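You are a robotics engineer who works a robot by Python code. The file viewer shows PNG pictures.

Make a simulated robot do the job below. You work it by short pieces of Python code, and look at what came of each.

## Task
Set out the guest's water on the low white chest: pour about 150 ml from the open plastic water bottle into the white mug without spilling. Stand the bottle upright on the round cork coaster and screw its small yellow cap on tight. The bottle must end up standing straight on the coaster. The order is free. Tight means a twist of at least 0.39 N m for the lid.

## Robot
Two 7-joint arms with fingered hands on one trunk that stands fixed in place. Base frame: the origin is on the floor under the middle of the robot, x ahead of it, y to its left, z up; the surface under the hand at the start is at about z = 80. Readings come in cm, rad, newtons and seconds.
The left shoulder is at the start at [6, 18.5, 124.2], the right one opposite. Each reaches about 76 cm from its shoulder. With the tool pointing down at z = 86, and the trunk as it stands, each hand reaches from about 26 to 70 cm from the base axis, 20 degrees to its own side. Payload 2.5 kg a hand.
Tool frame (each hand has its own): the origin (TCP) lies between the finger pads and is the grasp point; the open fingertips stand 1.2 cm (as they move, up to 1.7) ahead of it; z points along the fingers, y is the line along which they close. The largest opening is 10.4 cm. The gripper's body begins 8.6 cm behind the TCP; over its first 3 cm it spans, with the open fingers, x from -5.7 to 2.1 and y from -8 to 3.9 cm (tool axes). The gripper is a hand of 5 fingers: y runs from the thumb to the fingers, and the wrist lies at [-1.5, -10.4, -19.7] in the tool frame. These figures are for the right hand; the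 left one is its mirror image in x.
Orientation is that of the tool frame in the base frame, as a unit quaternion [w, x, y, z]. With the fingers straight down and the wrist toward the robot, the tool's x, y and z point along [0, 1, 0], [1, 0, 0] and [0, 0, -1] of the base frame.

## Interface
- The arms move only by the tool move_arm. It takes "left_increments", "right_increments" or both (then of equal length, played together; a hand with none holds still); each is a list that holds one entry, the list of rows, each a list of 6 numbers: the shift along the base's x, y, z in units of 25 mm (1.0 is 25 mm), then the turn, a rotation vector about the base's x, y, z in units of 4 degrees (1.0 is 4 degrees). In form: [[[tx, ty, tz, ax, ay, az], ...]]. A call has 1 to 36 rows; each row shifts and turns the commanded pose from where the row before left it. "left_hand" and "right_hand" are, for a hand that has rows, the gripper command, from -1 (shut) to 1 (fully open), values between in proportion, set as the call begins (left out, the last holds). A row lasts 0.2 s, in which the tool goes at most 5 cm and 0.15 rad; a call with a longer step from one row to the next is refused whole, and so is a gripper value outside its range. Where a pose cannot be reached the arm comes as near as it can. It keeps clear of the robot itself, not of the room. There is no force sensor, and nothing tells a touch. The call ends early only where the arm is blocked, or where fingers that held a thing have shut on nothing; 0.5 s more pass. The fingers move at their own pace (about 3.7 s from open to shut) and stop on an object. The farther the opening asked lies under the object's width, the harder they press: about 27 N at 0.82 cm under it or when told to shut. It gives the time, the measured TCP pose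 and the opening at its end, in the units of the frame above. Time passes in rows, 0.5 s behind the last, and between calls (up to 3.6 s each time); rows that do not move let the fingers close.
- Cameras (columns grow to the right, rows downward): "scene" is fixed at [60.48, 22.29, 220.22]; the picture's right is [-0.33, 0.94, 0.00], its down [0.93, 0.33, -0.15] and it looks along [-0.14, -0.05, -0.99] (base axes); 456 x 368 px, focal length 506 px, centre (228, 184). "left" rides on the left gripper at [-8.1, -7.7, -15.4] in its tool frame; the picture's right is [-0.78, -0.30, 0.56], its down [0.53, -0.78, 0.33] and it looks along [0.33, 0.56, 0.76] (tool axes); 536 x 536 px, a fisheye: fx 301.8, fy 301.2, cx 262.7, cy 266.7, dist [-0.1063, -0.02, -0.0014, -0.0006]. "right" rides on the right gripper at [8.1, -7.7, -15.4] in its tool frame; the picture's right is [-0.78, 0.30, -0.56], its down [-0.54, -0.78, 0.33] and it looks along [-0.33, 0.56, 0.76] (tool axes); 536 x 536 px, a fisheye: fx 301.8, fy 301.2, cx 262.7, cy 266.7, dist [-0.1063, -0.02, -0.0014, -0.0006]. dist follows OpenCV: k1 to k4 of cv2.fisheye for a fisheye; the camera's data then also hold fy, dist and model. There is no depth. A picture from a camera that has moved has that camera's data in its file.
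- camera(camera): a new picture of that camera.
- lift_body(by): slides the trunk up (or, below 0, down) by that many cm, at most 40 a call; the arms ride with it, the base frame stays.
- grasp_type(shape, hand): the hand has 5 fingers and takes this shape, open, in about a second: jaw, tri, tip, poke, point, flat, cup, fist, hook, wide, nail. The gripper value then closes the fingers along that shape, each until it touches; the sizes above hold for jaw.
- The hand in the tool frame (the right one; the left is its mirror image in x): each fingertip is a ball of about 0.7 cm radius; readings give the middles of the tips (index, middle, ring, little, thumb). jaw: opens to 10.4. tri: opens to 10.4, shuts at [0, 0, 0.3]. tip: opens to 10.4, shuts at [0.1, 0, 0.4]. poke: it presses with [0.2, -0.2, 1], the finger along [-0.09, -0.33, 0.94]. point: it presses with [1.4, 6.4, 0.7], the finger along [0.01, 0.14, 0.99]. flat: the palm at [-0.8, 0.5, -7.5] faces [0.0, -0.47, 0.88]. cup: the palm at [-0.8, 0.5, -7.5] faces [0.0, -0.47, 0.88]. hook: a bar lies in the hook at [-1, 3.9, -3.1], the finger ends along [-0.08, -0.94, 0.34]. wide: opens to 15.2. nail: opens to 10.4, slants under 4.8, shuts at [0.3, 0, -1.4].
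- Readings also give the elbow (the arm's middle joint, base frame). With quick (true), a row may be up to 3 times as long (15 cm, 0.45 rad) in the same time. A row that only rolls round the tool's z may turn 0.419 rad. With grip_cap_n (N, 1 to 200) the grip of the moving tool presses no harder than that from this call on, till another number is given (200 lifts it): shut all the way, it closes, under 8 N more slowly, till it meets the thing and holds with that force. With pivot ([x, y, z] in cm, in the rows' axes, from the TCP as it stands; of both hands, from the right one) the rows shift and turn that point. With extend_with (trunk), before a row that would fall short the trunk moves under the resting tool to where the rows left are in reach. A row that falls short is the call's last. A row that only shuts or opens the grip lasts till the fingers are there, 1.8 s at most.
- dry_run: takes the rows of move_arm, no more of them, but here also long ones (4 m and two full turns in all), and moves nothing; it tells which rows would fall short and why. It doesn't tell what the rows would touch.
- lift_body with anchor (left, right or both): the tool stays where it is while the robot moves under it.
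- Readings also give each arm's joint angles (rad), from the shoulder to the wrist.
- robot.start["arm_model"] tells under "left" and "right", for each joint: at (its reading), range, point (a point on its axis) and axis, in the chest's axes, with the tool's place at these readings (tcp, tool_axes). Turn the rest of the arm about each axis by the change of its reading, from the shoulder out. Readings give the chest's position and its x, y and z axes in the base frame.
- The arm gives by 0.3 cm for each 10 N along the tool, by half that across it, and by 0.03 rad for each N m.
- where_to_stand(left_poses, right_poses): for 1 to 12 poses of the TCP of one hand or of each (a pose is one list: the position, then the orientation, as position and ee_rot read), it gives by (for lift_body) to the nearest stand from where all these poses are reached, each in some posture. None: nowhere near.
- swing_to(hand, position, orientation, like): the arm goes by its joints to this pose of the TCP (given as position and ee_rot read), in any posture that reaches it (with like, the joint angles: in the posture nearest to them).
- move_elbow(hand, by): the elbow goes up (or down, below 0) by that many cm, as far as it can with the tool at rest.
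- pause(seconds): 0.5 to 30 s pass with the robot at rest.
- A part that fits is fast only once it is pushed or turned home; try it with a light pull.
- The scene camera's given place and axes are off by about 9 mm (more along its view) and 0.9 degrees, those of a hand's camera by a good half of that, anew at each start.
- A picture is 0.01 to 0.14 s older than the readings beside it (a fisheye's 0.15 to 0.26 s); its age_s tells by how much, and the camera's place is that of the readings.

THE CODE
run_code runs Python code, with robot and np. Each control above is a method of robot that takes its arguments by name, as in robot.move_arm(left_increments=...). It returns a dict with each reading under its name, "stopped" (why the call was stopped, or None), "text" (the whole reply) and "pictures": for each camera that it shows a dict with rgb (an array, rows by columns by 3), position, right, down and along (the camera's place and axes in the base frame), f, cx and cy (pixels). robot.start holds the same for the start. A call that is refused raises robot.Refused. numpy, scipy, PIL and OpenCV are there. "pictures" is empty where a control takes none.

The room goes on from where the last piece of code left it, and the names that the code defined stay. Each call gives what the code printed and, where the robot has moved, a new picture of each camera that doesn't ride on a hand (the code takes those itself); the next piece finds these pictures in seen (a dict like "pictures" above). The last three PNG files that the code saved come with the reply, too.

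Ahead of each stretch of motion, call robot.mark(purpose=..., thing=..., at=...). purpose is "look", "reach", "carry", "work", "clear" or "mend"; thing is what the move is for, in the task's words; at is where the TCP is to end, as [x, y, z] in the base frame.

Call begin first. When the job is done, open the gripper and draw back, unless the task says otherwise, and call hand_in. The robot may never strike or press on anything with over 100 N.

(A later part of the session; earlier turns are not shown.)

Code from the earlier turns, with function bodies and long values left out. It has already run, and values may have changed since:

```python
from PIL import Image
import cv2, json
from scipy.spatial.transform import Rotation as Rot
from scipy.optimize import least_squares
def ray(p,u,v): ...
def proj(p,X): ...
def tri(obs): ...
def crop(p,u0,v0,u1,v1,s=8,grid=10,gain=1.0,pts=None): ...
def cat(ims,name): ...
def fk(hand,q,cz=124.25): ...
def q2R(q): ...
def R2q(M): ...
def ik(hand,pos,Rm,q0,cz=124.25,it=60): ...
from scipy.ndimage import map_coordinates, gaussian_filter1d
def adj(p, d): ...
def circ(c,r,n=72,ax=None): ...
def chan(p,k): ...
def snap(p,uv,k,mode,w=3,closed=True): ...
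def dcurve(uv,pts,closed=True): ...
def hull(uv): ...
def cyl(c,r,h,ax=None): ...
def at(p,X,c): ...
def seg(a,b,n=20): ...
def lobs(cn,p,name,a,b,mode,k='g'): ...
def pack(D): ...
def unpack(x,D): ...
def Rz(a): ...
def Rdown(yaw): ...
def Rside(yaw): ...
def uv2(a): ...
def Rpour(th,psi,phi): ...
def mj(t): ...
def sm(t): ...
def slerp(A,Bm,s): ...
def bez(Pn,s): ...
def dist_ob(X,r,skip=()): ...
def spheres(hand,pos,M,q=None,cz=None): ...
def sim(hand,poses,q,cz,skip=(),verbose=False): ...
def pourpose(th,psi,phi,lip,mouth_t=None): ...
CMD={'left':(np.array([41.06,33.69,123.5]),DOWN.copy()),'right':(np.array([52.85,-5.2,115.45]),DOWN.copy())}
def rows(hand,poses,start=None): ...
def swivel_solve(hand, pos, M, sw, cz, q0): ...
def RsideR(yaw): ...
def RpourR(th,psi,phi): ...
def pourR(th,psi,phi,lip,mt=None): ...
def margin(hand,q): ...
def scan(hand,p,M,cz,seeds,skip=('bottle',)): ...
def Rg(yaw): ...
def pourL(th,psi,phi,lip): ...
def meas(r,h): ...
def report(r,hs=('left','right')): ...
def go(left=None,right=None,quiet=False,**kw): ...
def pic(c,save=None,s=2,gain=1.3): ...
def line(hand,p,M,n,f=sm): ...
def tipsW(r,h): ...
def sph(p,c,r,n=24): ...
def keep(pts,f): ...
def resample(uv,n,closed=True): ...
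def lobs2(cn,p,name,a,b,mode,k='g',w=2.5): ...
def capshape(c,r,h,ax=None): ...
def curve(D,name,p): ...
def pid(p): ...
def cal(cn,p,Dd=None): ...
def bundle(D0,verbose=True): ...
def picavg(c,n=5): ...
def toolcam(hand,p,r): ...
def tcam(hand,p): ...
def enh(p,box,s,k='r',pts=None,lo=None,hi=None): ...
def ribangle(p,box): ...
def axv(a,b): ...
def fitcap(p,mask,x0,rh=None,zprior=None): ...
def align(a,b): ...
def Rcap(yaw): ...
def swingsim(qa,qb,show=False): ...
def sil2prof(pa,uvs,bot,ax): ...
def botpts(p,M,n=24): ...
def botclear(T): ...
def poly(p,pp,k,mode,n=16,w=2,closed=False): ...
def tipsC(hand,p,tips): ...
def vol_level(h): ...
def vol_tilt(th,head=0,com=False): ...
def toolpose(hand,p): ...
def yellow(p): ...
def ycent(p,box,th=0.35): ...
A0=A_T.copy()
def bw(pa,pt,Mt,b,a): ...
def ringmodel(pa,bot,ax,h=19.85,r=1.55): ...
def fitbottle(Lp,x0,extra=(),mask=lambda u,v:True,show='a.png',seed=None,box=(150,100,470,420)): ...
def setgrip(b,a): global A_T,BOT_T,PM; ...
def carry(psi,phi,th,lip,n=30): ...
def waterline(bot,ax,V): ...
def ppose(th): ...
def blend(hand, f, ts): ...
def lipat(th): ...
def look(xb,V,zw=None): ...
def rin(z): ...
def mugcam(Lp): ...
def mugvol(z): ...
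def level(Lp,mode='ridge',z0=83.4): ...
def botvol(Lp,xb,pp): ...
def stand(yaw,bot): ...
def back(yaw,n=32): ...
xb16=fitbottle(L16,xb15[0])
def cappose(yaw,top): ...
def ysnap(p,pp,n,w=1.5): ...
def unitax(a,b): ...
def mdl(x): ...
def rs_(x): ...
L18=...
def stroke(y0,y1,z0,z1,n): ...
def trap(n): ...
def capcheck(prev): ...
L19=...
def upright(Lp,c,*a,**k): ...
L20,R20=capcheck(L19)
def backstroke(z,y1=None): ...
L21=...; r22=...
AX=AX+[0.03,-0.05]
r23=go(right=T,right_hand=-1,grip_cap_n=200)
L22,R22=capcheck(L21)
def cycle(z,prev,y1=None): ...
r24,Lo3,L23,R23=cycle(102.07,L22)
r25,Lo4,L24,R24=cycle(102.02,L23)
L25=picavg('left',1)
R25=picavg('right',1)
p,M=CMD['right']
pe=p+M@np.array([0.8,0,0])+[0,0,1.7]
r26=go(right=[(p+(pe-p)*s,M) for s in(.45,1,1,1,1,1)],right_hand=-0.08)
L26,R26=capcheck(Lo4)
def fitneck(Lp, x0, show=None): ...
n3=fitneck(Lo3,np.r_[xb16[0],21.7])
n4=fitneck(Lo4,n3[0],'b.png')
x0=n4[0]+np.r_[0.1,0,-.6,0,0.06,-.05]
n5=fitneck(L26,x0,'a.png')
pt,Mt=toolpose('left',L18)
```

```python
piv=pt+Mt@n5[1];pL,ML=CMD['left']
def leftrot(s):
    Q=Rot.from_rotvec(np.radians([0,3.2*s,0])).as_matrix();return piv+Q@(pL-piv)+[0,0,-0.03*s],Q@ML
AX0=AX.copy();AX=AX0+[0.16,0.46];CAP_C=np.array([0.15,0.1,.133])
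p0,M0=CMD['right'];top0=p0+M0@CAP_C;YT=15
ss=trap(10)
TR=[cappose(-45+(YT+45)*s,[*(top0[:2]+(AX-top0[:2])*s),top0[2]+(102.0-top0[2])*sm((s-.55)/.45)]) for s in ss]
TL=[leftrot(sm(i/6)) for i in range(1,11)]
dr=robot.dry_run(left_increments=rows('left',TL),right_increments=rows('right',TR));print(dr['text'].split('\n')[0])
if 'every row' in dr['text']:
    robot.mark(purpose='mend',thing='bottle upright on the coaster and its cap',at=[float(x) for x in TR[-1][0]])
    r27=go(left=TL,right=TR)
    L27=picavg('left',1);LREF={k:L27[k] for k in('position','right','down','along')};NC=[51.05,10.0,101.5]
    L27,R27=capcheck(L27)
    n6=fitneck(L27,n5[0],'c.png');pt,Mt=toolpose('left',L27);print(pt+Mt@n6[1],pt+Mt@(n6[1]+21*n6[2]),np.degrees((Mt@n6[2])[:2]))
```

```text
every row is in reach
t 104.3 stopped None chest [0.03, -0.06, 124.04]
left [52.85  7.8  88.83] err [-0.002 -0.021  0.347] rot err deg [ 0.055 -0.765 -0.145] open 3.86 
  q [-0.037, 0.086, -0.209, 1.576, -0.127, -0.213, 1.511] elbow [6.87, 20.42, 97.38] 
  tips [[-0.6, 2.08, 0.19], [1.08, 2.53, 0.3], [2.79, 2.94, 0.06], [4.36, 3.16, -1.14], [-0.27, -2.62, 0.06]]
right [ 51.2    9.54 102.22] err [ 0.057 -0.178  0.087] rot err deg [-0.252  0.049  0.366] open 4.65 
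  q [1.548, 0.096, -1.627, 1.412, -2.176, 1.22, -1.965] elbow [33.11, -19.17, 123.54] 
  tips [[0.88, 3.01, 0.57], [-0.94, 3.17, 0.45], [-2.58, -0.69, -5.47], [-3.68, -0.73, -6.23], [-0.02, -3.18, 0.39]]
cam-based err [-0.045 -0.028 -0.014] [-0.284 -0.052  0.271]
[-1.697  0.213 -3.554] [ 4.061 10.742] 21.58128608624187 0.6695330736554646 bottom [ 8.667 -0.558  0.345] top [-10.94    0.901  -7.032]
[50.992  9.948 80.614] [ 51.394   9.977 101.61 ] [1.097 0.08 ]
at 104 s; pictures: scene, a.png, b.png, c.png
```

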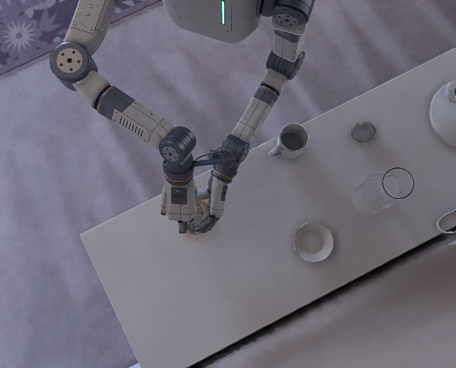

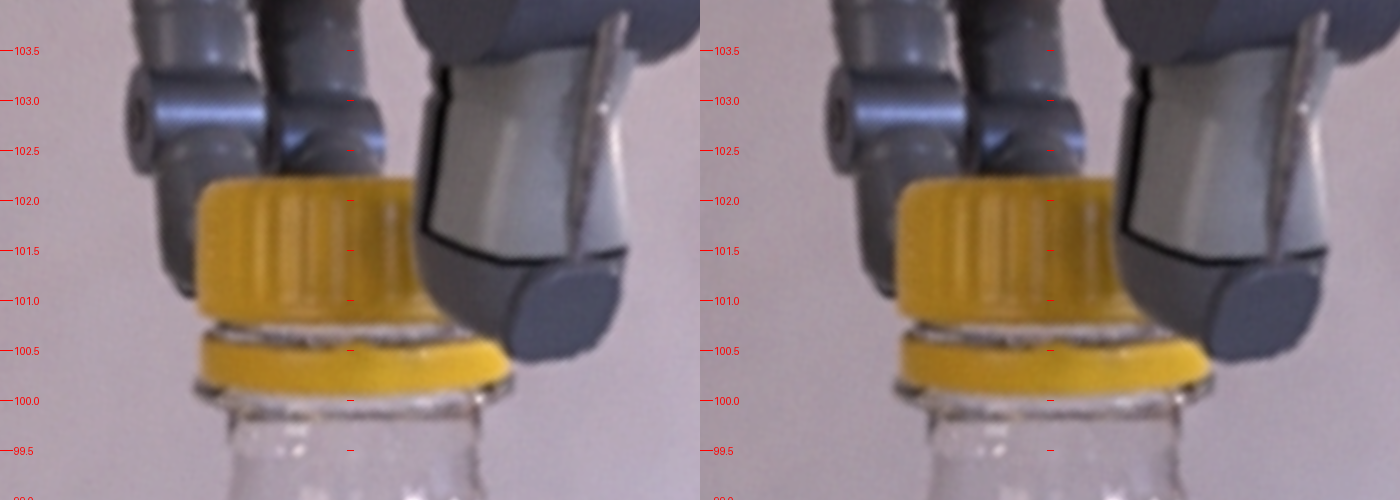

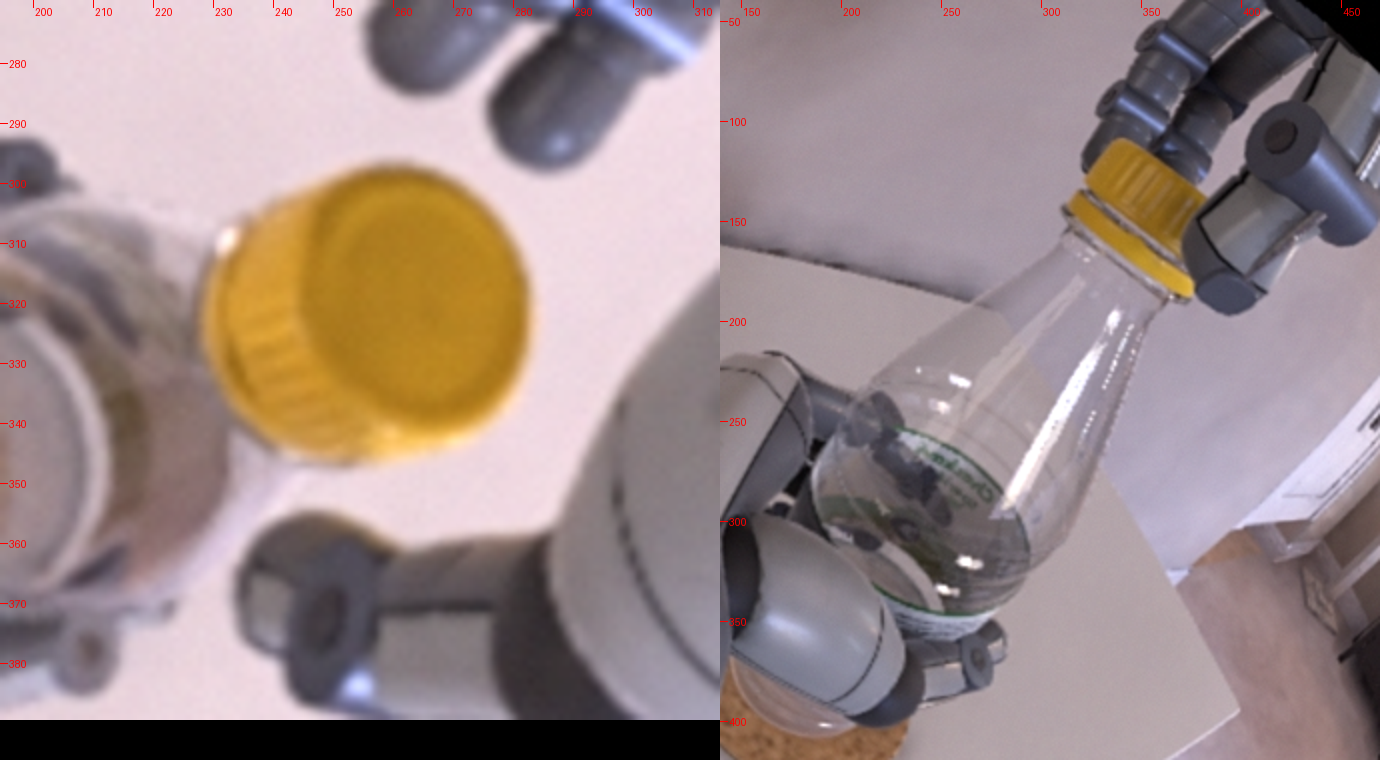

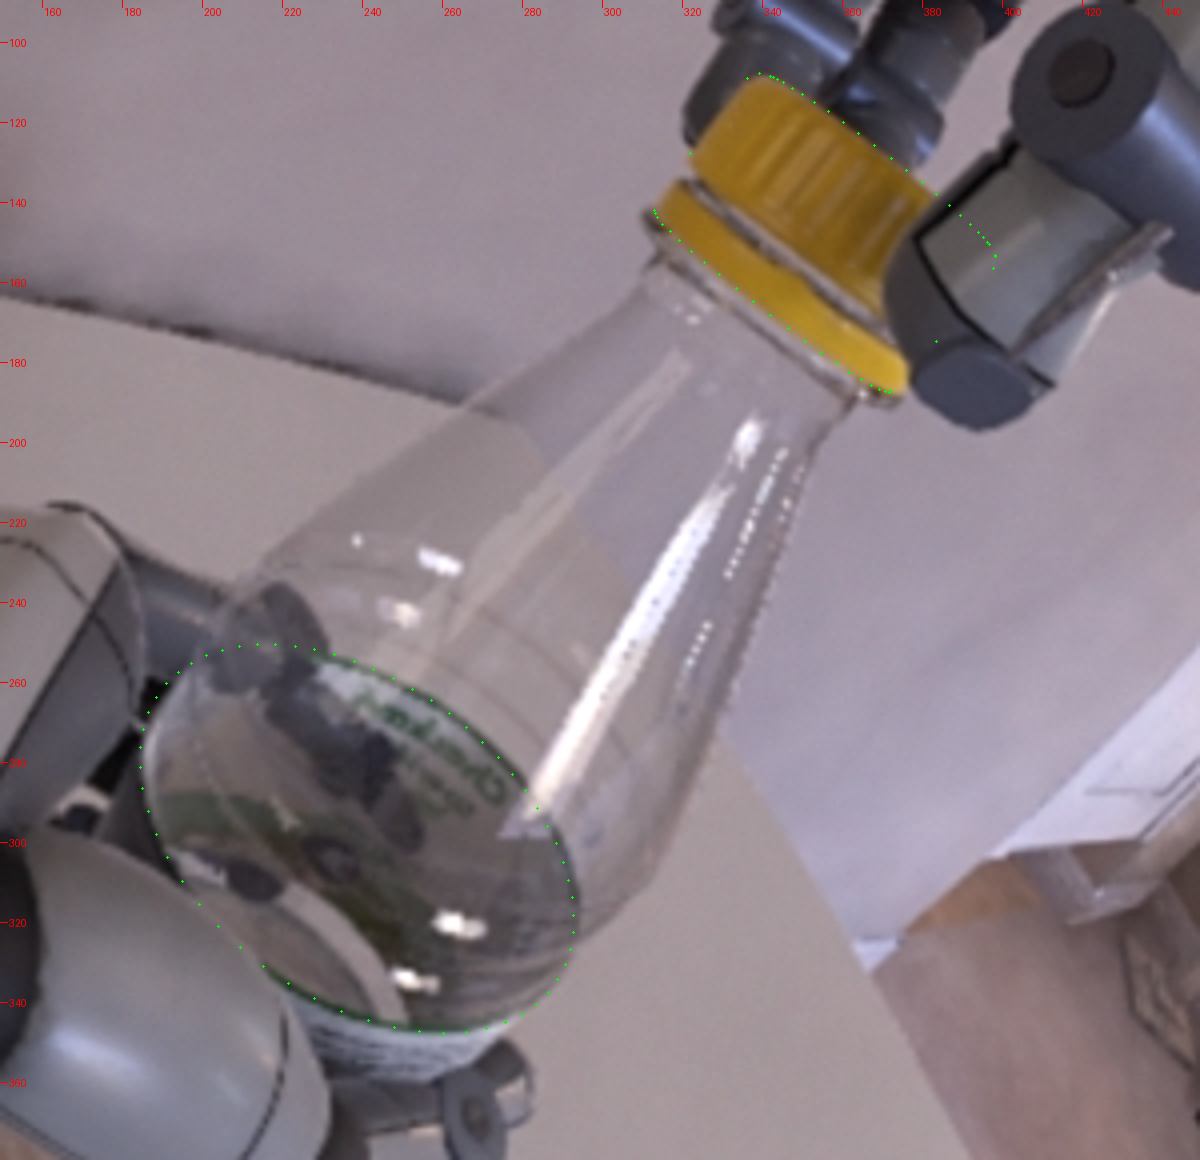

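```python
robot.mark(purpose='work',thing='screw the small yellow cap tight',at=[float(x) for x in CMD['right'][0]])
def yawerr(r,Rp=None,Lp=None):
    o=[]
    for h,pp in(('right',Rp),('left',Lp)):
        f=lambda M:round(float(np.degrees(Rot.from_matrix(M@CMD[h][1].T).as_rotvec()[2])),2)
        o.append((h,f(meas(r,h)[1]),f(fk(h,r[h+'_joint angles'])[1]),f(toolpose(h,pp)[1]) if pp else None))
    return o
for r in(r22,r23,r24,r25,r26,r27):print(yawerr(r))
T=[CMD['right']]+[cappose(YT-d,[*AX,102.0]) for d in(0.5,3,6,9,12)]
r28=go(right=T,right_hand=-1);report(r28,['left'])
L28,R28=capcheck(L27);print(yawerr(r28,R28,L28))
```

```text
[('right', 30.08, 30.3, None), ('left', -0.09, -0.15, None)]
[('right', -59.97, -59.83, None), ('left', -0.16, -0.19, None)]
[('right', -59.97, -59.98, None), ('left', -0.19, -0.21, None)]
[('right', -59.87, -59.94, None), ('left', -0.68, -0.53, None)]
[('right', -59.72, -59.93, None), ('left', -0.24, -0.13, None)]
[('right', 0.37, 0.18, None), ('left', -0.15, -0.06, None)]
t 107.0 stopped None chest [-0.05, 0.04, 124.48]
right [ 51.11   9.63 102.03] err [ 0.002 -0.104 -0.103] rot err deg [-0.079 -0.083 -0.   ] open 2.0 
  q [1.529, 0.028, -1.614, 1.374, -2.238, 1.365, -1.763] elbow [32.93, -17.39, 122.93] 
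  tips [[0.98, 1.7, 0.36], [-0.85, 1.54, 0.3], [-2.55, -0.61, -6.5], [-3.79, -0.58, -7.06], [-0.26, -1.98, 0.23]]
t 107.0 stopped None chest [-0.05, 0.04, 124.48]
left [52.8   7.77 88.83] err [-0.052 -0.051  0.347] rot err deg [ 0.05  -0.935 -0.246] open 3.84 
  q [-0.037, 0.087, -0.211, 1.567, -0.126, -0.204, 1.511] elbow [7.23, 20.47, 97.44] 
  tips [[-0.6, 2.08, 0.19], [1.09, 2.38, 0.37], [2.86, 2.93, -0.07], [4.36, 3.16, -1.14], [-0.27, -2.62, 0.06]]
cam-based err [-0.057 -0.111 -0.051] [-0.121 -0.105  0.07 ]
[('right', -0.0, 0.04, 0.07), ('left', -0.25, -0.24, -0.16)]
at 107 s; pictures: scene, a.png, b.png
```

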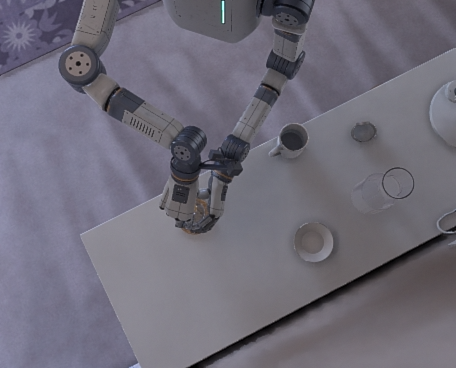

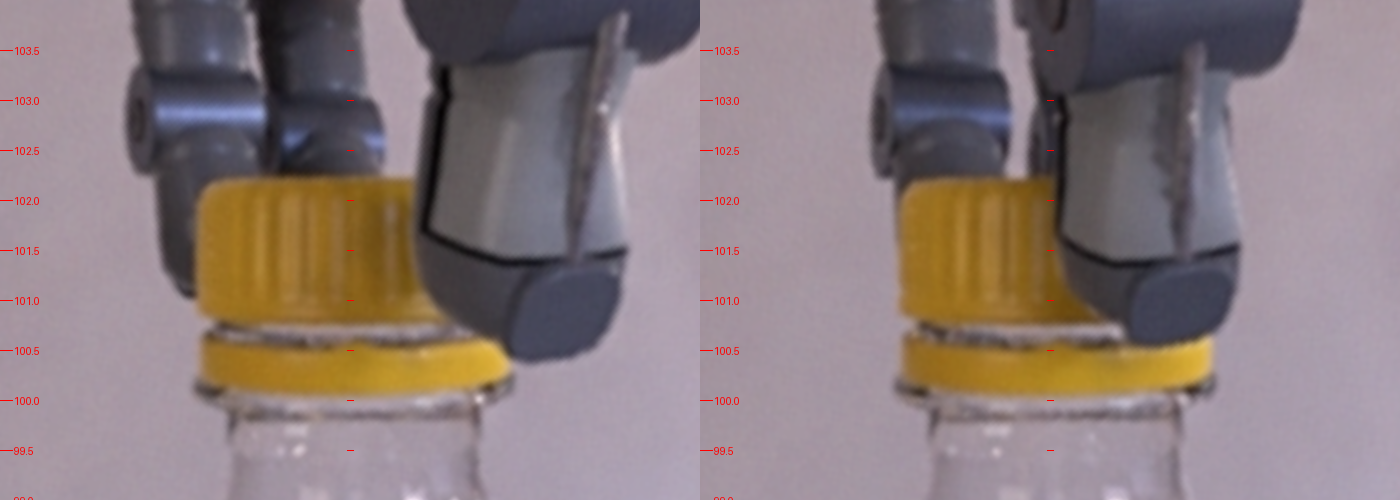

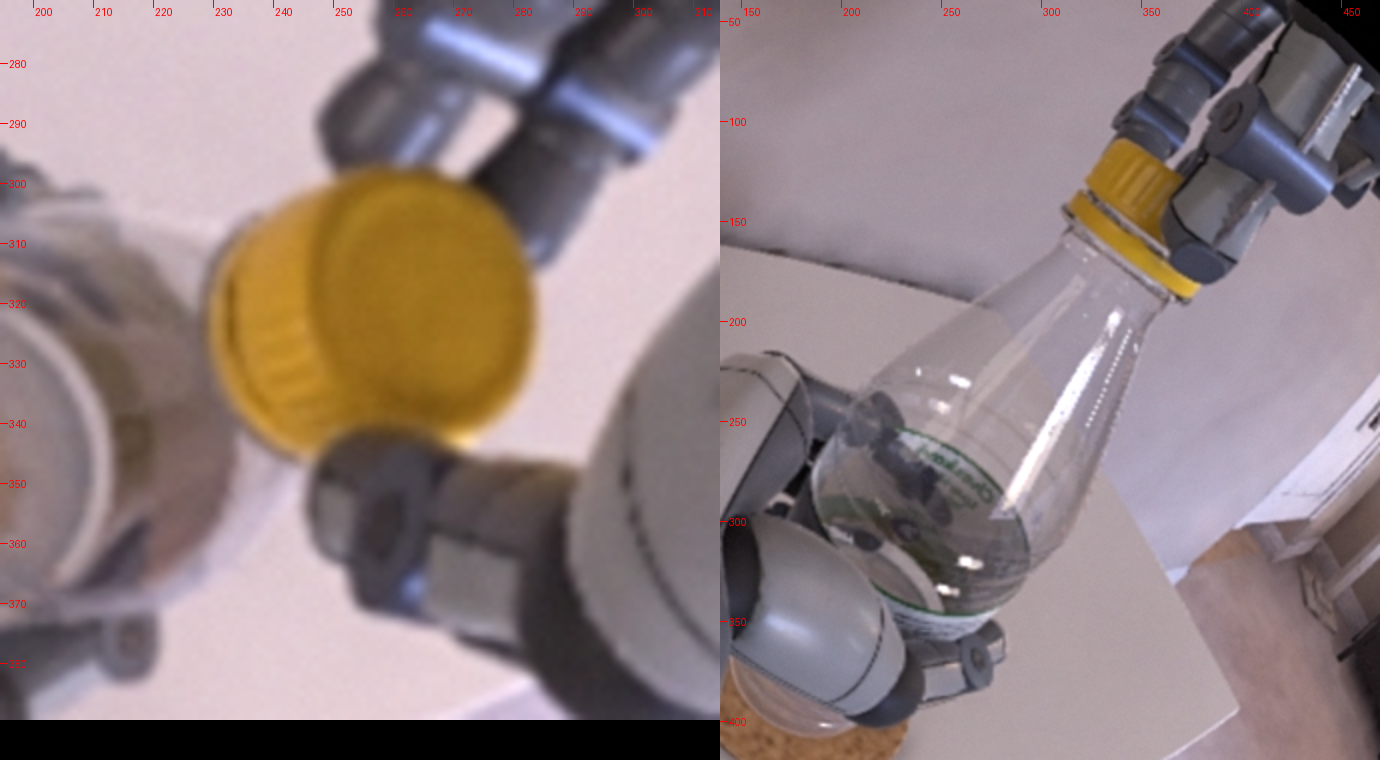

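```python
def unwrap(Lp,n,h0=19.5,h1=21.7,r=1.56,span=75):
    t=tcam('left',Lp);_,b,a=n;c=b+21*a;v=t['position']-c;v=v-a*(v@a);v/=np.linalg.norm(v);w=np.cross(a,v)
    th=np.radians(np.arange(-span,span,.125));hh=np.arange(h1,h0,-.012);TT,HH=np.meshgrid(th,hh)
    X=b+HH.reshape(-1,1)*a+r*(np.cos(TT).reshape(-1,1)*v+np.sin(TT).reshape(-1,1)*w);uv=proj(t,X).astype(np.float32)
    return cv2.remap(np.clip(Lp['rgb']*1.5,0,255).astype(np.uint8),uv[:,0].reshape(TT.shape),uv[:,1].reshape(TT.shape),cv2.INTER_CUBIC)
n7=fitneck(L28,n6[0]);n2=fitneck(L21,n3[0])
Image.fromarray(np.vstack([unwrap(L21,n2),unwrap(Lo3,n3),unwrap(Lo4,n4),unwrap(L26,n5),unwrap(L27,n6),unwrap(L28,n6)])).save('a.png')
cat([crop(R27,222,285,292,355,9,gain=1.7),crop(R28,222,285,292,355,9,gain=1.7)],'b.png')
def gapm(Lp,n,sl=slice(250,560)):
    U=unwrap(Lp,n,19.3,22).astype(float)[:,sl];Y=(((U[...,0]+U[...,1])/2-U[...,2])/(U[...,:2].mean(2)+10)).mean(1);hh=np.arange(22,19.3,-.012)
    g=np.gradient(gaussian_filter1d(Y,2));top=hh[np.argmax(g*(hh>21.2))];bot=hh[np.argmin(g*(hh<19.8))];return round(top,3),round(bot,3),round(top-bot,3)
for Lp,n in[(L21,n2),(Lo3,n3),(Lo4,n4),(L26,n5),(L27,n6),(L28,n6)]:print(gapm(Lp,n))
```

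```text
[-1.688  0.229 -3.545] [ 4.003 10.508] 21.57091522711732 0.6262362448119752 bottom [ 8.692 -0.532  0.313] top [-10.946   0.908  -6.987]
[-1.775  0.23  -3.033] [5.779 8.48 ] 21.776820664055677 0.40827035242099297 bottom [ 8.704 -0.872  0.457] top [-11.121   1.213  -6.145]
(np.float64(21.748), np.float64(19.612), np.float64(2.136))
(np.float64(21.652), np.float64(19.612), np.float64(2.04))
(np.float64(21.556), np.float64(19.612), np.float64(1.944))
(np.float64(21.52), np.float64(19.6), np.float64(1.92))
(np.float64(21.616), np.float64(19.612), np.float64(2.004))
(np.float64(21.544), np.float64(19.612), np.float64(1.932))
at 107 s; pictures: a.png, b.png
```

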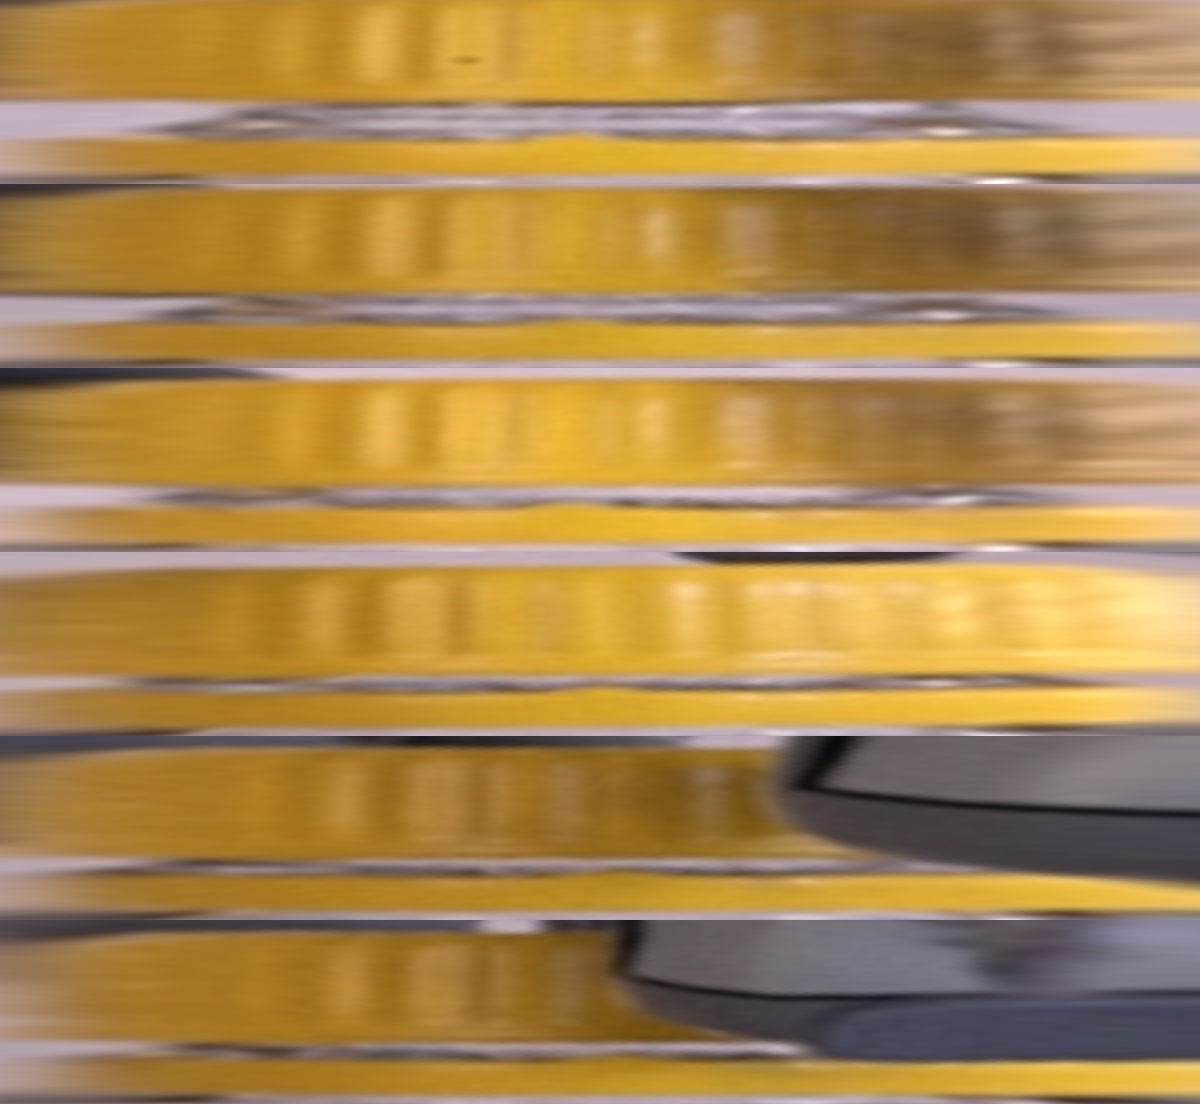

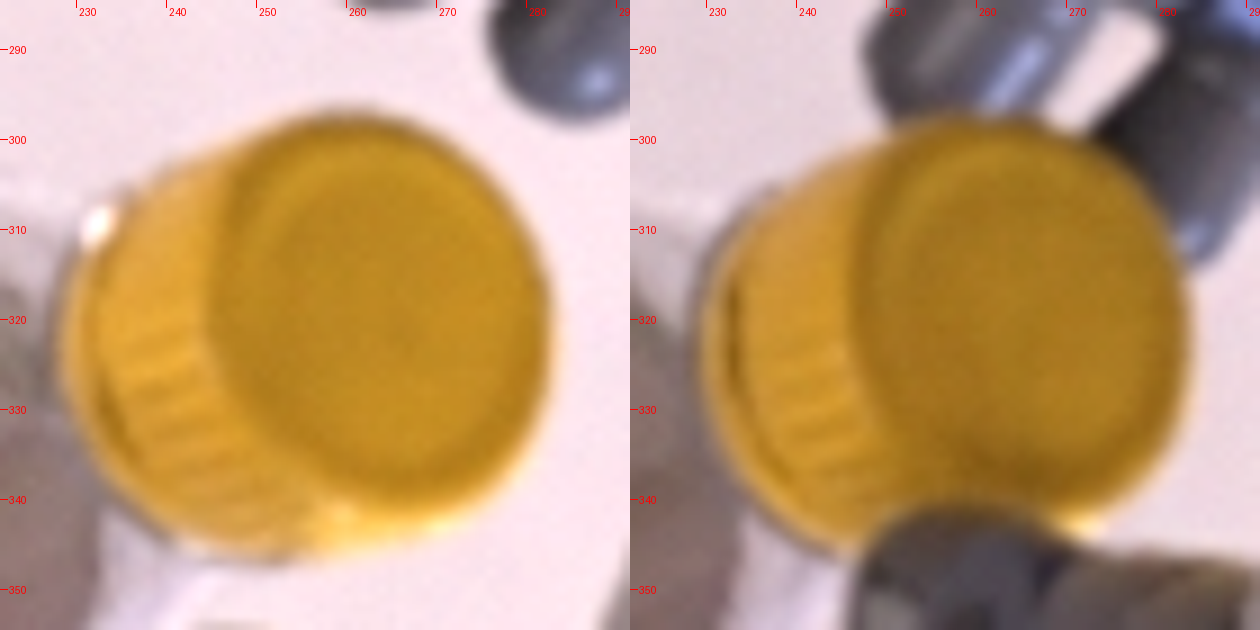

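```python
r29=go(right=[cappose(YT-d,[*AX,102.0]) for d in(14.7,17.5)]);report(r29,['left'])
L29=picavg('left',2);R29=picavg('right',2);print(yawerr(r29,R29,L29))
Image.fromarray(np.vstack([unwrap(L27,n6),unwrap(L28,n6),unwrap(L29,n6)])).save('a.png')
cat([crop(R28,222,275,297,375,8,gain=1.7),crop(R29,222,275,297,375,8,gain=1.7)],'b.png')
```

```text
t 108.0 stopped None chest [-0.06, 0.04, 124.48]
right [ 51.08   9.79 102.03] err [-0.014  0.047 -0.103] rot err deg [-0.162  0.004  0.231] open 1.99 
  q [1.531, -0.009, -1.618, 1.342, -2.244, 1.421, -1.682] elbow [32.67, -15.94, 123.22] 
  tips [[0.81, 1.72, 0.31], [-0.85, 1.54, 0.3], [-2.51, -0.42, -6.64], [-3.79, -0.58, -7.06], [-0.26, -1.98, 0.23]]
t 108.0 stopped None chest [-0.06, 0.04, 124.48]
left [52.8   7.87 88.87] err [-0.052  0.049  0.387] rot err deg [ 0.029 -0.749 -0.29 ] open 3.79 
  q [-0.035, 0.093, -0.213, 1.569, -0.122, -0.204, 1.513] elbow [6.9, 20.46, 97.55] 
  tips [[-0.62, 2.09, 0.3], [1.09, 2.38, 0.37], [2.61, 2.87, -0.13], [4.36, 3.16, -1.14], [-0.27, -2.62, 0.06]]
[('right', 0.23, 0.24, 0.4), ('left', -0.29, -0.33, -0.18)]
at 108 s; pictures: scene, a.png, b.png
```

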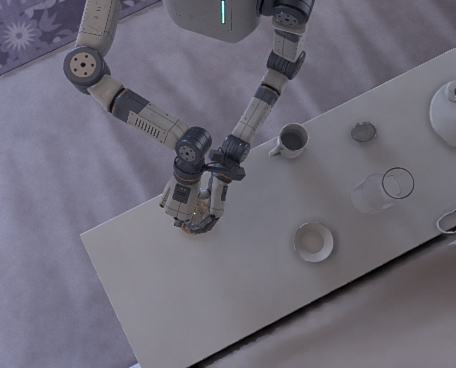

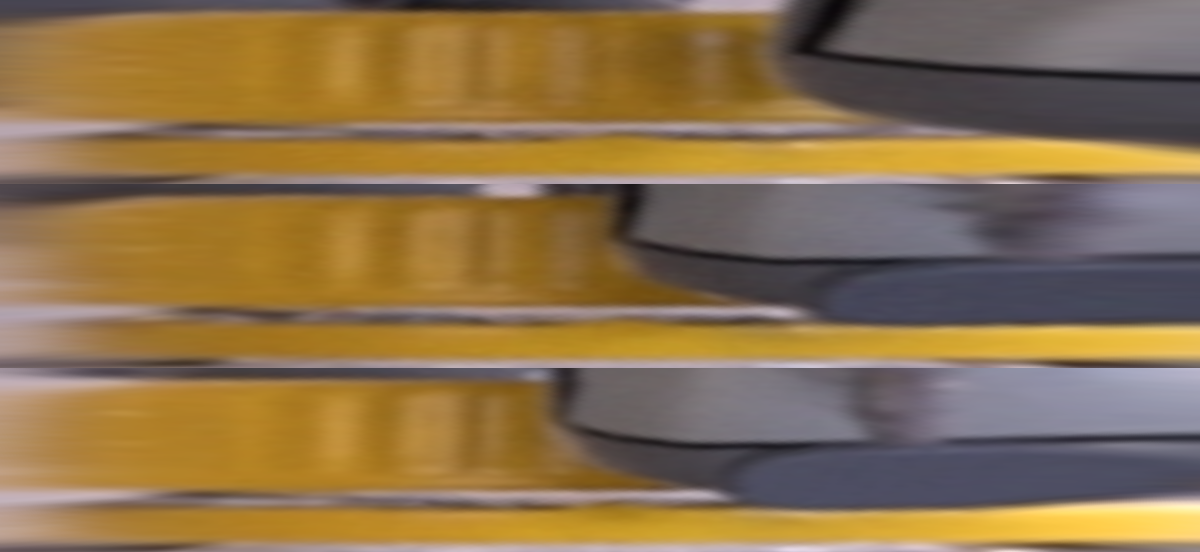

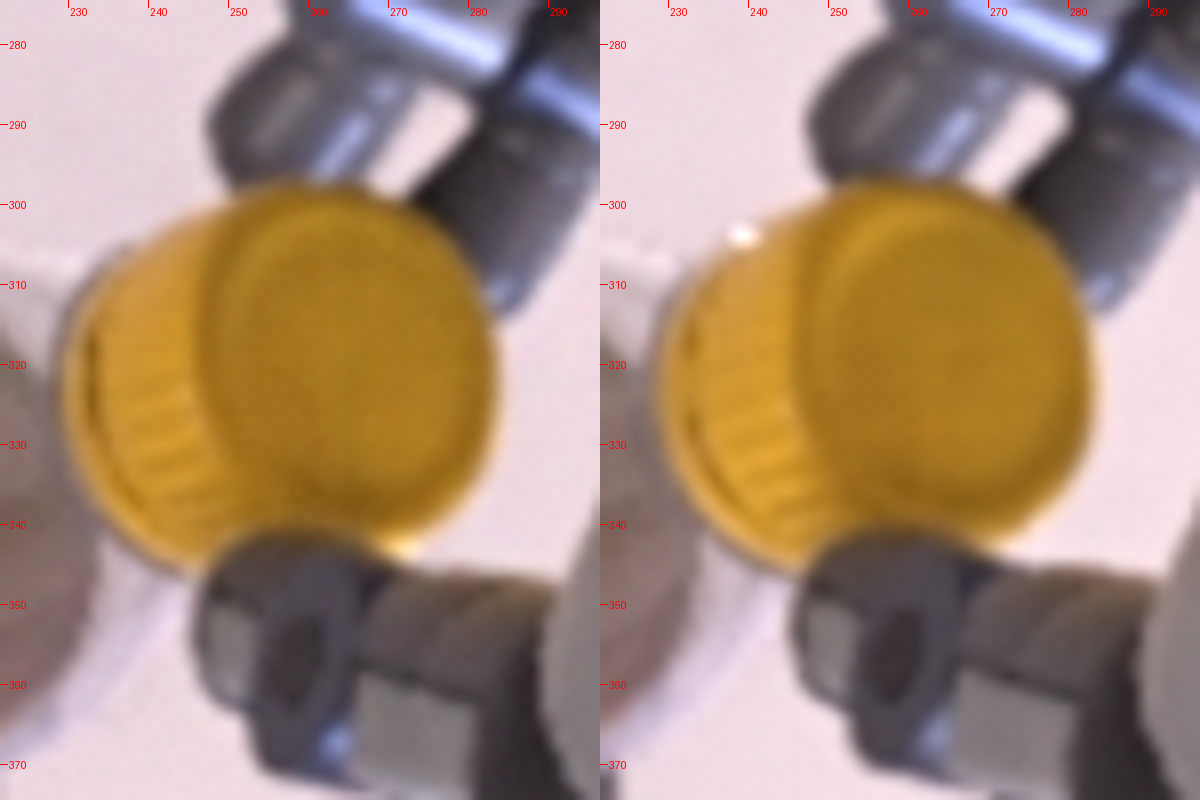

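```python
def edges(Lp,n,sl=slice(230,520)):
    U=unwrap({**Lp,'rgb':Lp['rgb']/1.5},n,19.3,22).astype(float)[:,sl];hh=np.arange(22,19.3,-.012)
    Y=(U[...,0]-U[...,2]).mean(1);g=np.gradient(gaussian_filter1d(Y,2))
    def e(lo,hi,s):
        w=np.clip(s*g,0,None)*((hh>lo)&(hh<hi));w=np.clip(w-.4*w.max(),0,None);return (w*hh).sum()/w.sum()
    top,cb,rt,rb=e(21.2,22,1),e(20.1,21.2,-1),e(19.9,20.2,1),e(19.4,19.8,-1)
    U=unwrap({**Lp,'rgb':Lp['rgb']/1.5},n,cb+.35,cb+.95).astype(float)[...,:2].mean((0,2));U=U-gaussian_filter1d(U,60);i=np.arange(240,510);c=(U[i]*np.exp(-2j*np.pi*i/90)).sum()
    return 'top %.3f capbot %.3f ringtop %.3f ringbot %.3f | capbot-ringmid %.3f | rib phase %.1f amp %.0f'%(top,cb,rt,rb,cb-(rt+rb)/2,(-np.angle(c)/2/np.pi*11.25)%11.25,abs(c))
for nm,Lp,n in[('18',L18,n2),('19',L19,n2),('20',L20,n2),('21',L21,n2),('o3',Lo3,n3),('o4',Lo4,n4),('26',L26,n5),('27',L27,n5),('28',L28,n5),('29',L29,n5)]:print(nm,edges(Lp,n))
Image.fromarray(np.vstack([unwrap(x,n2,20.5,22.3) for x in(L18,L19,L20,L21,L22,L23)])).save('a.png')
cat([crop(x,305,100,385,200,6,gain=1.8) for x in(L27,L28,L29)],'b.png')
```

```text
18 top 21.761 capbot 20.954 ringtop 20.024 ringbot 19.631 | capbot-ringmid 1.127 | rib phase 4.2 amp 1132
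19 top 21.762 capbot 20.476 ringtop 20.008 ringbot 19.599 | capbot-ringmid 0.673 | rib phase 1.9 amp 976
20 top 21.762 capbot 20.478 ringtop 20.014 ringbot 19.604 | capbot-ringmid 0.669 | rib phase 1.4 amp 1037
21 top 21.758 capbot 20.482 ringtop 20.021 ringbot 19.609 | capbot-ringmid 0.667 | rib phase 2.0 amp 1128
o3 top 21.654 capbot 20.394 ringtop 20.016 ringbot 19.607 | capbot-ringmid 0.583 | rib phase 3.5 amp 1161
o4 top 21.562 capbot 20.289 ringtop 20.021 ringbot 19.608 | capbot-ringmid 0.474 | rib phase 2.8 amp 1249
26 top 21.521 capbot 20.218 ringtop 20.016 ringbot 19.603 | capbot-ringmid 0.408 | rib phase 6.5 amp 1232
27 top 21.541 capbot 20.230 ringtop 20.026 ringbot 19.619 | capbot-ringmid 0.407 | rib phase 10.1 amp 866
28 top 21.534 capbot 20.232 ringtop 20.027 ringbot 19.619 | capbot-ringmid 0.409 | rib phase 10.4 amp 859
29 top 21.535 capbot 20.231 ringtop 20.023 ringbot 19.617 | capbot-ringmid 0.411 | rib phase 9.3 amp 897
at 108 s; pictures: a.png, b.png
```

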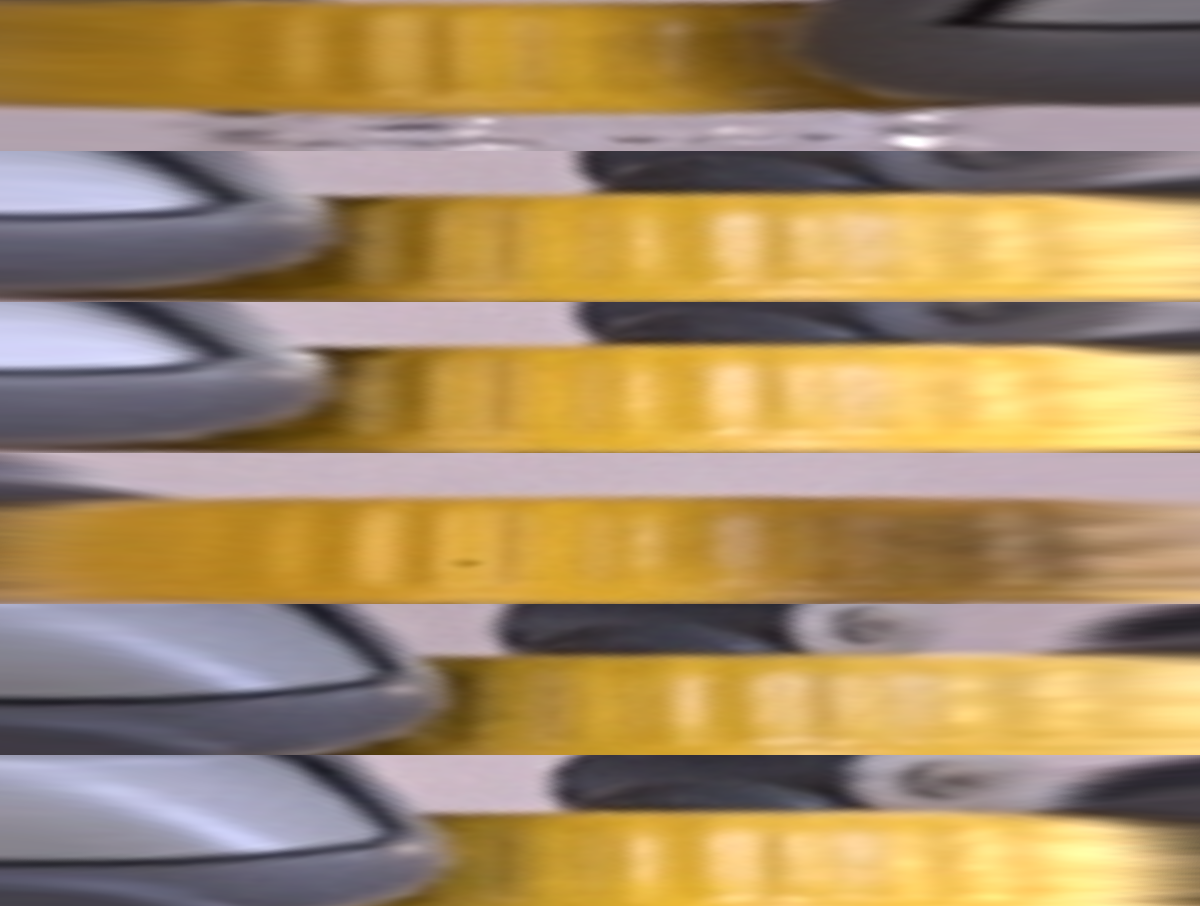

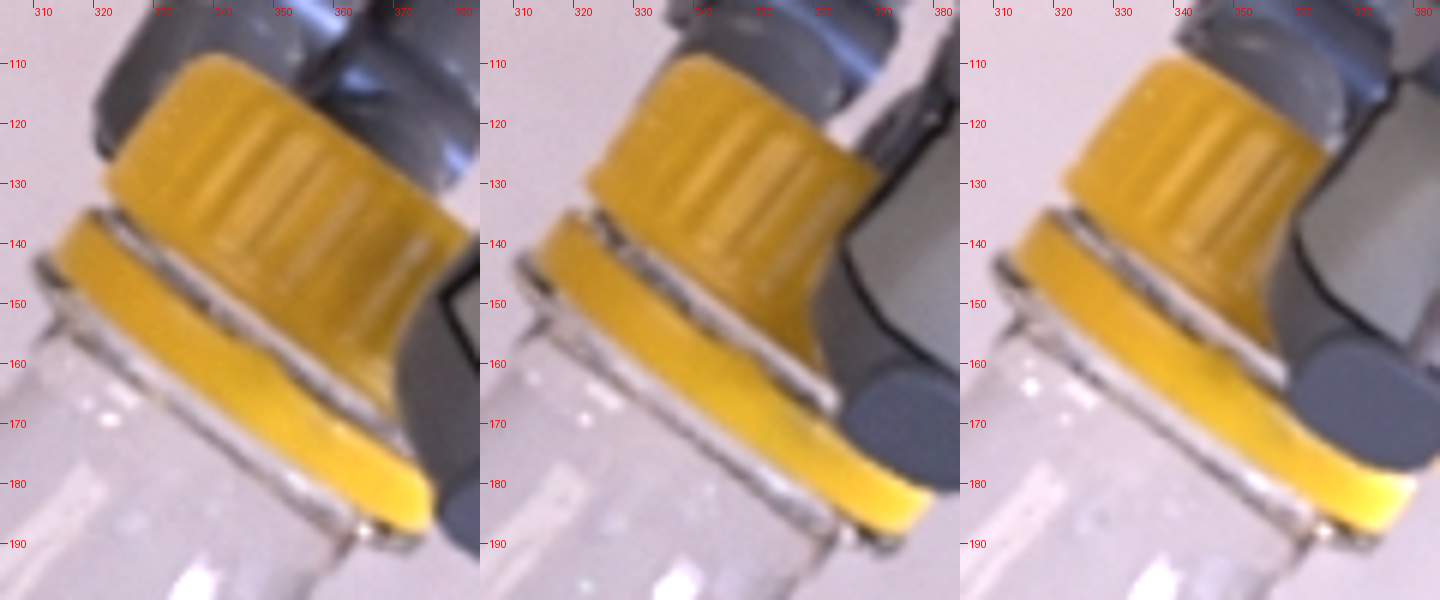

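```python
def gray8(p):
    I=p['rgb'].astype(np.float32).mean(2);I=I/cv2.GaussianBlur(I,(0,0),12).clip(5);return np.clip(128+(I-1)*220,0,255).astype(np.uint8)
def track(pa,pb,boxes,n=40):
    A,Bm=gray8(pa),gray8(pb);m=np.zeros(A.shape,np.uint8)
    for u0,v0,u1,v1 in boxes:m[v0:v1,u0:u1]=255
    vv,uu=np.mgrid[:536,:536];m[np.hypot(uu-262.7,vv-266.7)>258]=0
    c=cv2.goodFeaturesToTrack(cv2.GaussianBlur(A,(0,0),1),n,.05,6,mask=m,blockSize=7)
    c2,st,_=cv2.calcOpticalFlowPyrLK(A,Bm,c,None,winSize=(17,17),maxLevel=1);k=st[:,0]>0;return c[k,0],c2[k,0]
def camrot(pa,pb,boxes):
    c,c2=track(pa,pb,boxes);da=np.array([ray(pa,*x)[1] for x in c]);db=np.array([ray(pa,*x)[1] for x in c2])
    o=least_squares(lambda w:((db+np.cross(w,db)-da)*300).ravel(),np.zeros(3),loss='soft_l1',f_scale=.2);return np.degrees(o.x),np.median(np.abs(o.fun)).round(3),len(c)
BGL=[(400,230,530,480),(330,380,420,470)]
print(camrot(L27,L28,BGL),camrot(L27,L29,BGL))
print('stroke2',camrot(L21,L22,BGL),'stroke3',camrot(Lo3,L23,BGL),'stroke4',camrot(Lo4,L24,BGL),'after',camrot(Lo4,L26,BGL))
r30=robot.pause(seconds=1.0);report(r30)
L30=picavg('left',2);R30=picavg('right',2)
print(camrot(L27,L30,BGL))
cat([crop(L30,0,0,536,536,1,grid=50,gain=1.3),crop(R30,0,0,536,536,1,grid=50,gain=1.3)],'a.png')
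cat([crop(R29,222,275,297,375,8,gain=1.7),crop(R30,222,275,297,375,8,gain=1.7)],'b.png')
for nm,bxs in[('near label',[(235,348,275,360)]),('far label',[(240,262,285,295)]),('ring',[(315,130,375,190)])]:
    for Lp in(L28,L29,L30):
        c,c2=track(L27,Lp,bxs,8);print(nm,np.median(c2-c,0))
```

```text
(array([-0.046, -0.006, -0.147]), np.float64(0.066), 30) (array([-0.123,  0.034, -0.213]), np.float64(0.066), 30)
stroke2 (array([ 0.168, -0.209, -0.056]), np.float64(0.082), 39) stroke3 (array([-0.164,  0.098, -0.018]), np.float64(0.115), 37) stroke4 (array([ 0.016, -0.23 , -0.699]), np.float64(0.131), 39) after (array([ 0.12 ,  0.119, -0.021]), np.float64(0.089), 39)
t 109.0 stopped None chest [-0.06, 0.04, 124.48]
left [52.78  7.89 88.88] err [-0.072  0.069  0.397] rot err deg [-0.312 -0.662 -0.424] open 3.79 
  q [-0.035, 0.098, -0.216, 1.569, -0.117, -0.206, 1.517] elbow [7.0, 20.82, 97.46] 
  tips [[-0.6, 2.17, 0.34], [1.19, 2.47, 0.27], [2.61, 2.87, -0.13], [4.16, 3.02, -1.12], [-0.24, -2.62, 0.25]]
right [ 51.08   9.78 102.04] err [-0.014  0.037 -0.093] rot err deg [-0.083 -0.079  0.555] open 1.99 
  q [1.531, -0.007, -1.618, 1.344, -2.243, 1.417, -1.686] elbow [33.04, -16.21, 123.48] 
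  tips [[0.81, 1.72, 0.31], [-0.85, 1.54, 0.3], [-2.51, -0.42, -6.64], [-3.79, -0.58, -7.06], [-0.18, -2.08, 0.32]]
(array([-0.24 , -0.025, -0.331]), np.float64(0.094), 30)
near label [0.001 0.047]
near label [ 0.021 -0.08 ]
near label [ 0.24  -0.171]
far label [0.017 0.097]
far label [-0.043  0.103]
far label [ 0.231 -0.049]
ring [ 0.39  -2.011]
ring [ 1.649 -0.011]
ring [12.517  0.213]
at 109 s; pictures: scene, a.png, b.png
```

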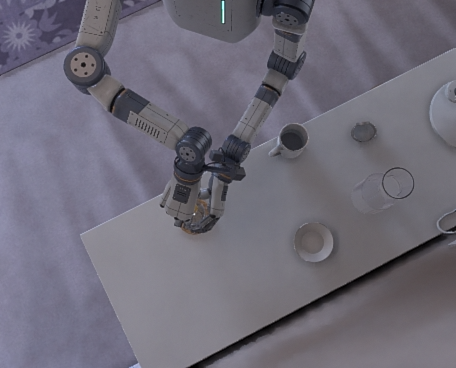

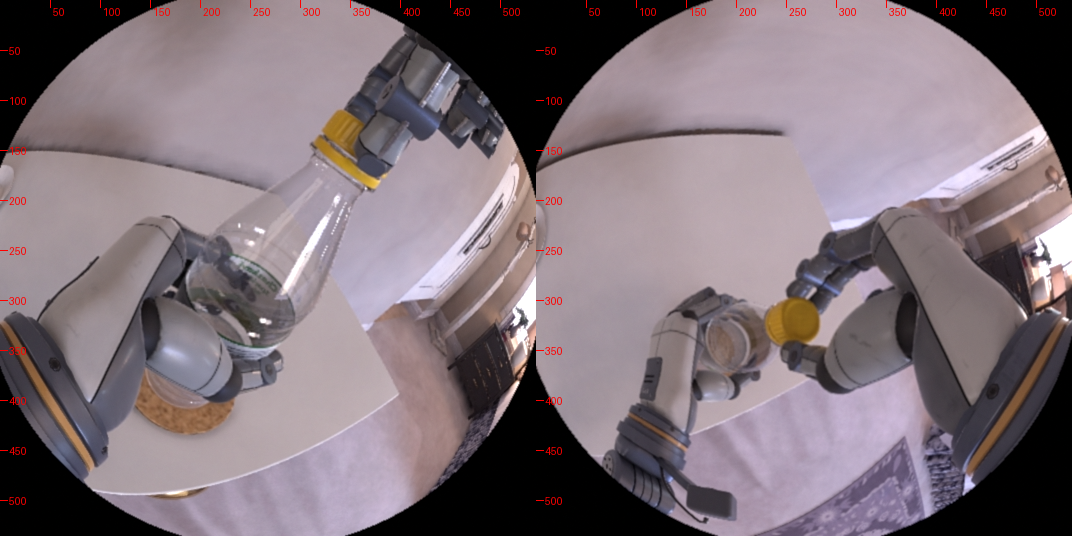

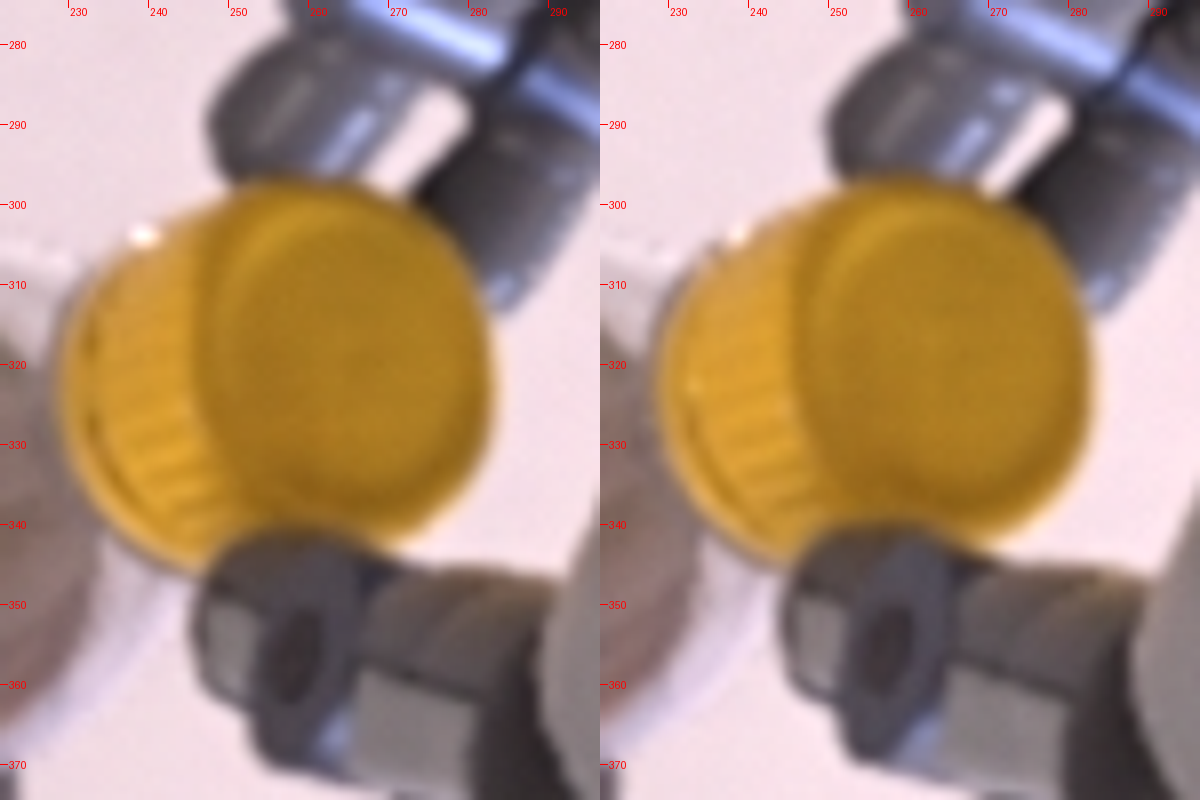

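```python
r31=go(right=[cappose(YT-d,[*AX,102.0]) for d in np.linspace(17.5,32,8)[1:]]);report(r31,['left'])
L31=picavg('left',2);R31=picavg('right',2);print(yawerr(r31,R31,L31),camrot(L27,L31,BGL));print(edges(L30,n5));print(edges(L31,n5,slice(150,350)),edges(L27,n5,slice(150,350)))
cat([crop(x,295,90,415,210,5,gain=1.7) for x in(L30,L31)],'a.png')
cat([crop(R30,222,275,297,375,8,gain=1.7),crop(R31,222,275,297,375,8,gain=1.7)],'b.png')
```

```text
t 110.8 stopped None chest [-0.06, 0.04, 124.47]
right [ 51.06   9.81 102.04] err [-0.001  0.036 -0.093] rot err deg [ 0.228 -0.116  1.152] open 1.93 
  q [1.529, -0.105, -1.618, 1.234, -2.243, 1.552, -1.497] elbow [32.59, -13.7, 123.59] 
  tips [[0.95, 1.82, 0.38], [-0.9, 1.5, 0.31], [-2.51, -0.42, -6.64], [-3.79, -0.58, -7.06], [-0.1, -2.06, 0.24]]
t 110.8 stopped None chest [-0.06, 0.04, 124.47]
left [52.79  7.84 88.85] err [-0.062  0.019  0.367] rot err deg [-0.177 -0.229 -0.773] open 3.77 
  q [-0.03, 0.106, -0.225, 1.571, -0.106, -0.216, 1.518] elbow [6.98, 20.92, 97.18] 
  tips [[-0.6, 2.17, 0.34], [1.15, 2.29, 0.27], [2.66, 2.78, -0.1], [4.29, 3.08, -1.16], [-0.05, -2.49, 0.18]]
[('right', 1.15, 1.08, 1.0), ('left', -0.77, -0.78, -0.72)] (array([-0.29 ,  0.448, -0.626]), np.float64(0.117), 30)
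top 21.530 capbot 20.226 ringtop 20.027 ringbot 19.609 | capbot-ringmid 0.408 | rib phase 9.1 amp 964
top 21.548 capbot 20.237 ringtop 20.028 ringbot 19.613 | capbot-ringmid 0.417 | rib phase 2.1 amp 389 top 21.528 capbot 20.234 ringtop 20.029 ringbot 19.625 | capbot-ringmid 0.407 | rib phase 10.1 amp 867
at 111 s; pictures: scene, a.png, b.png
```

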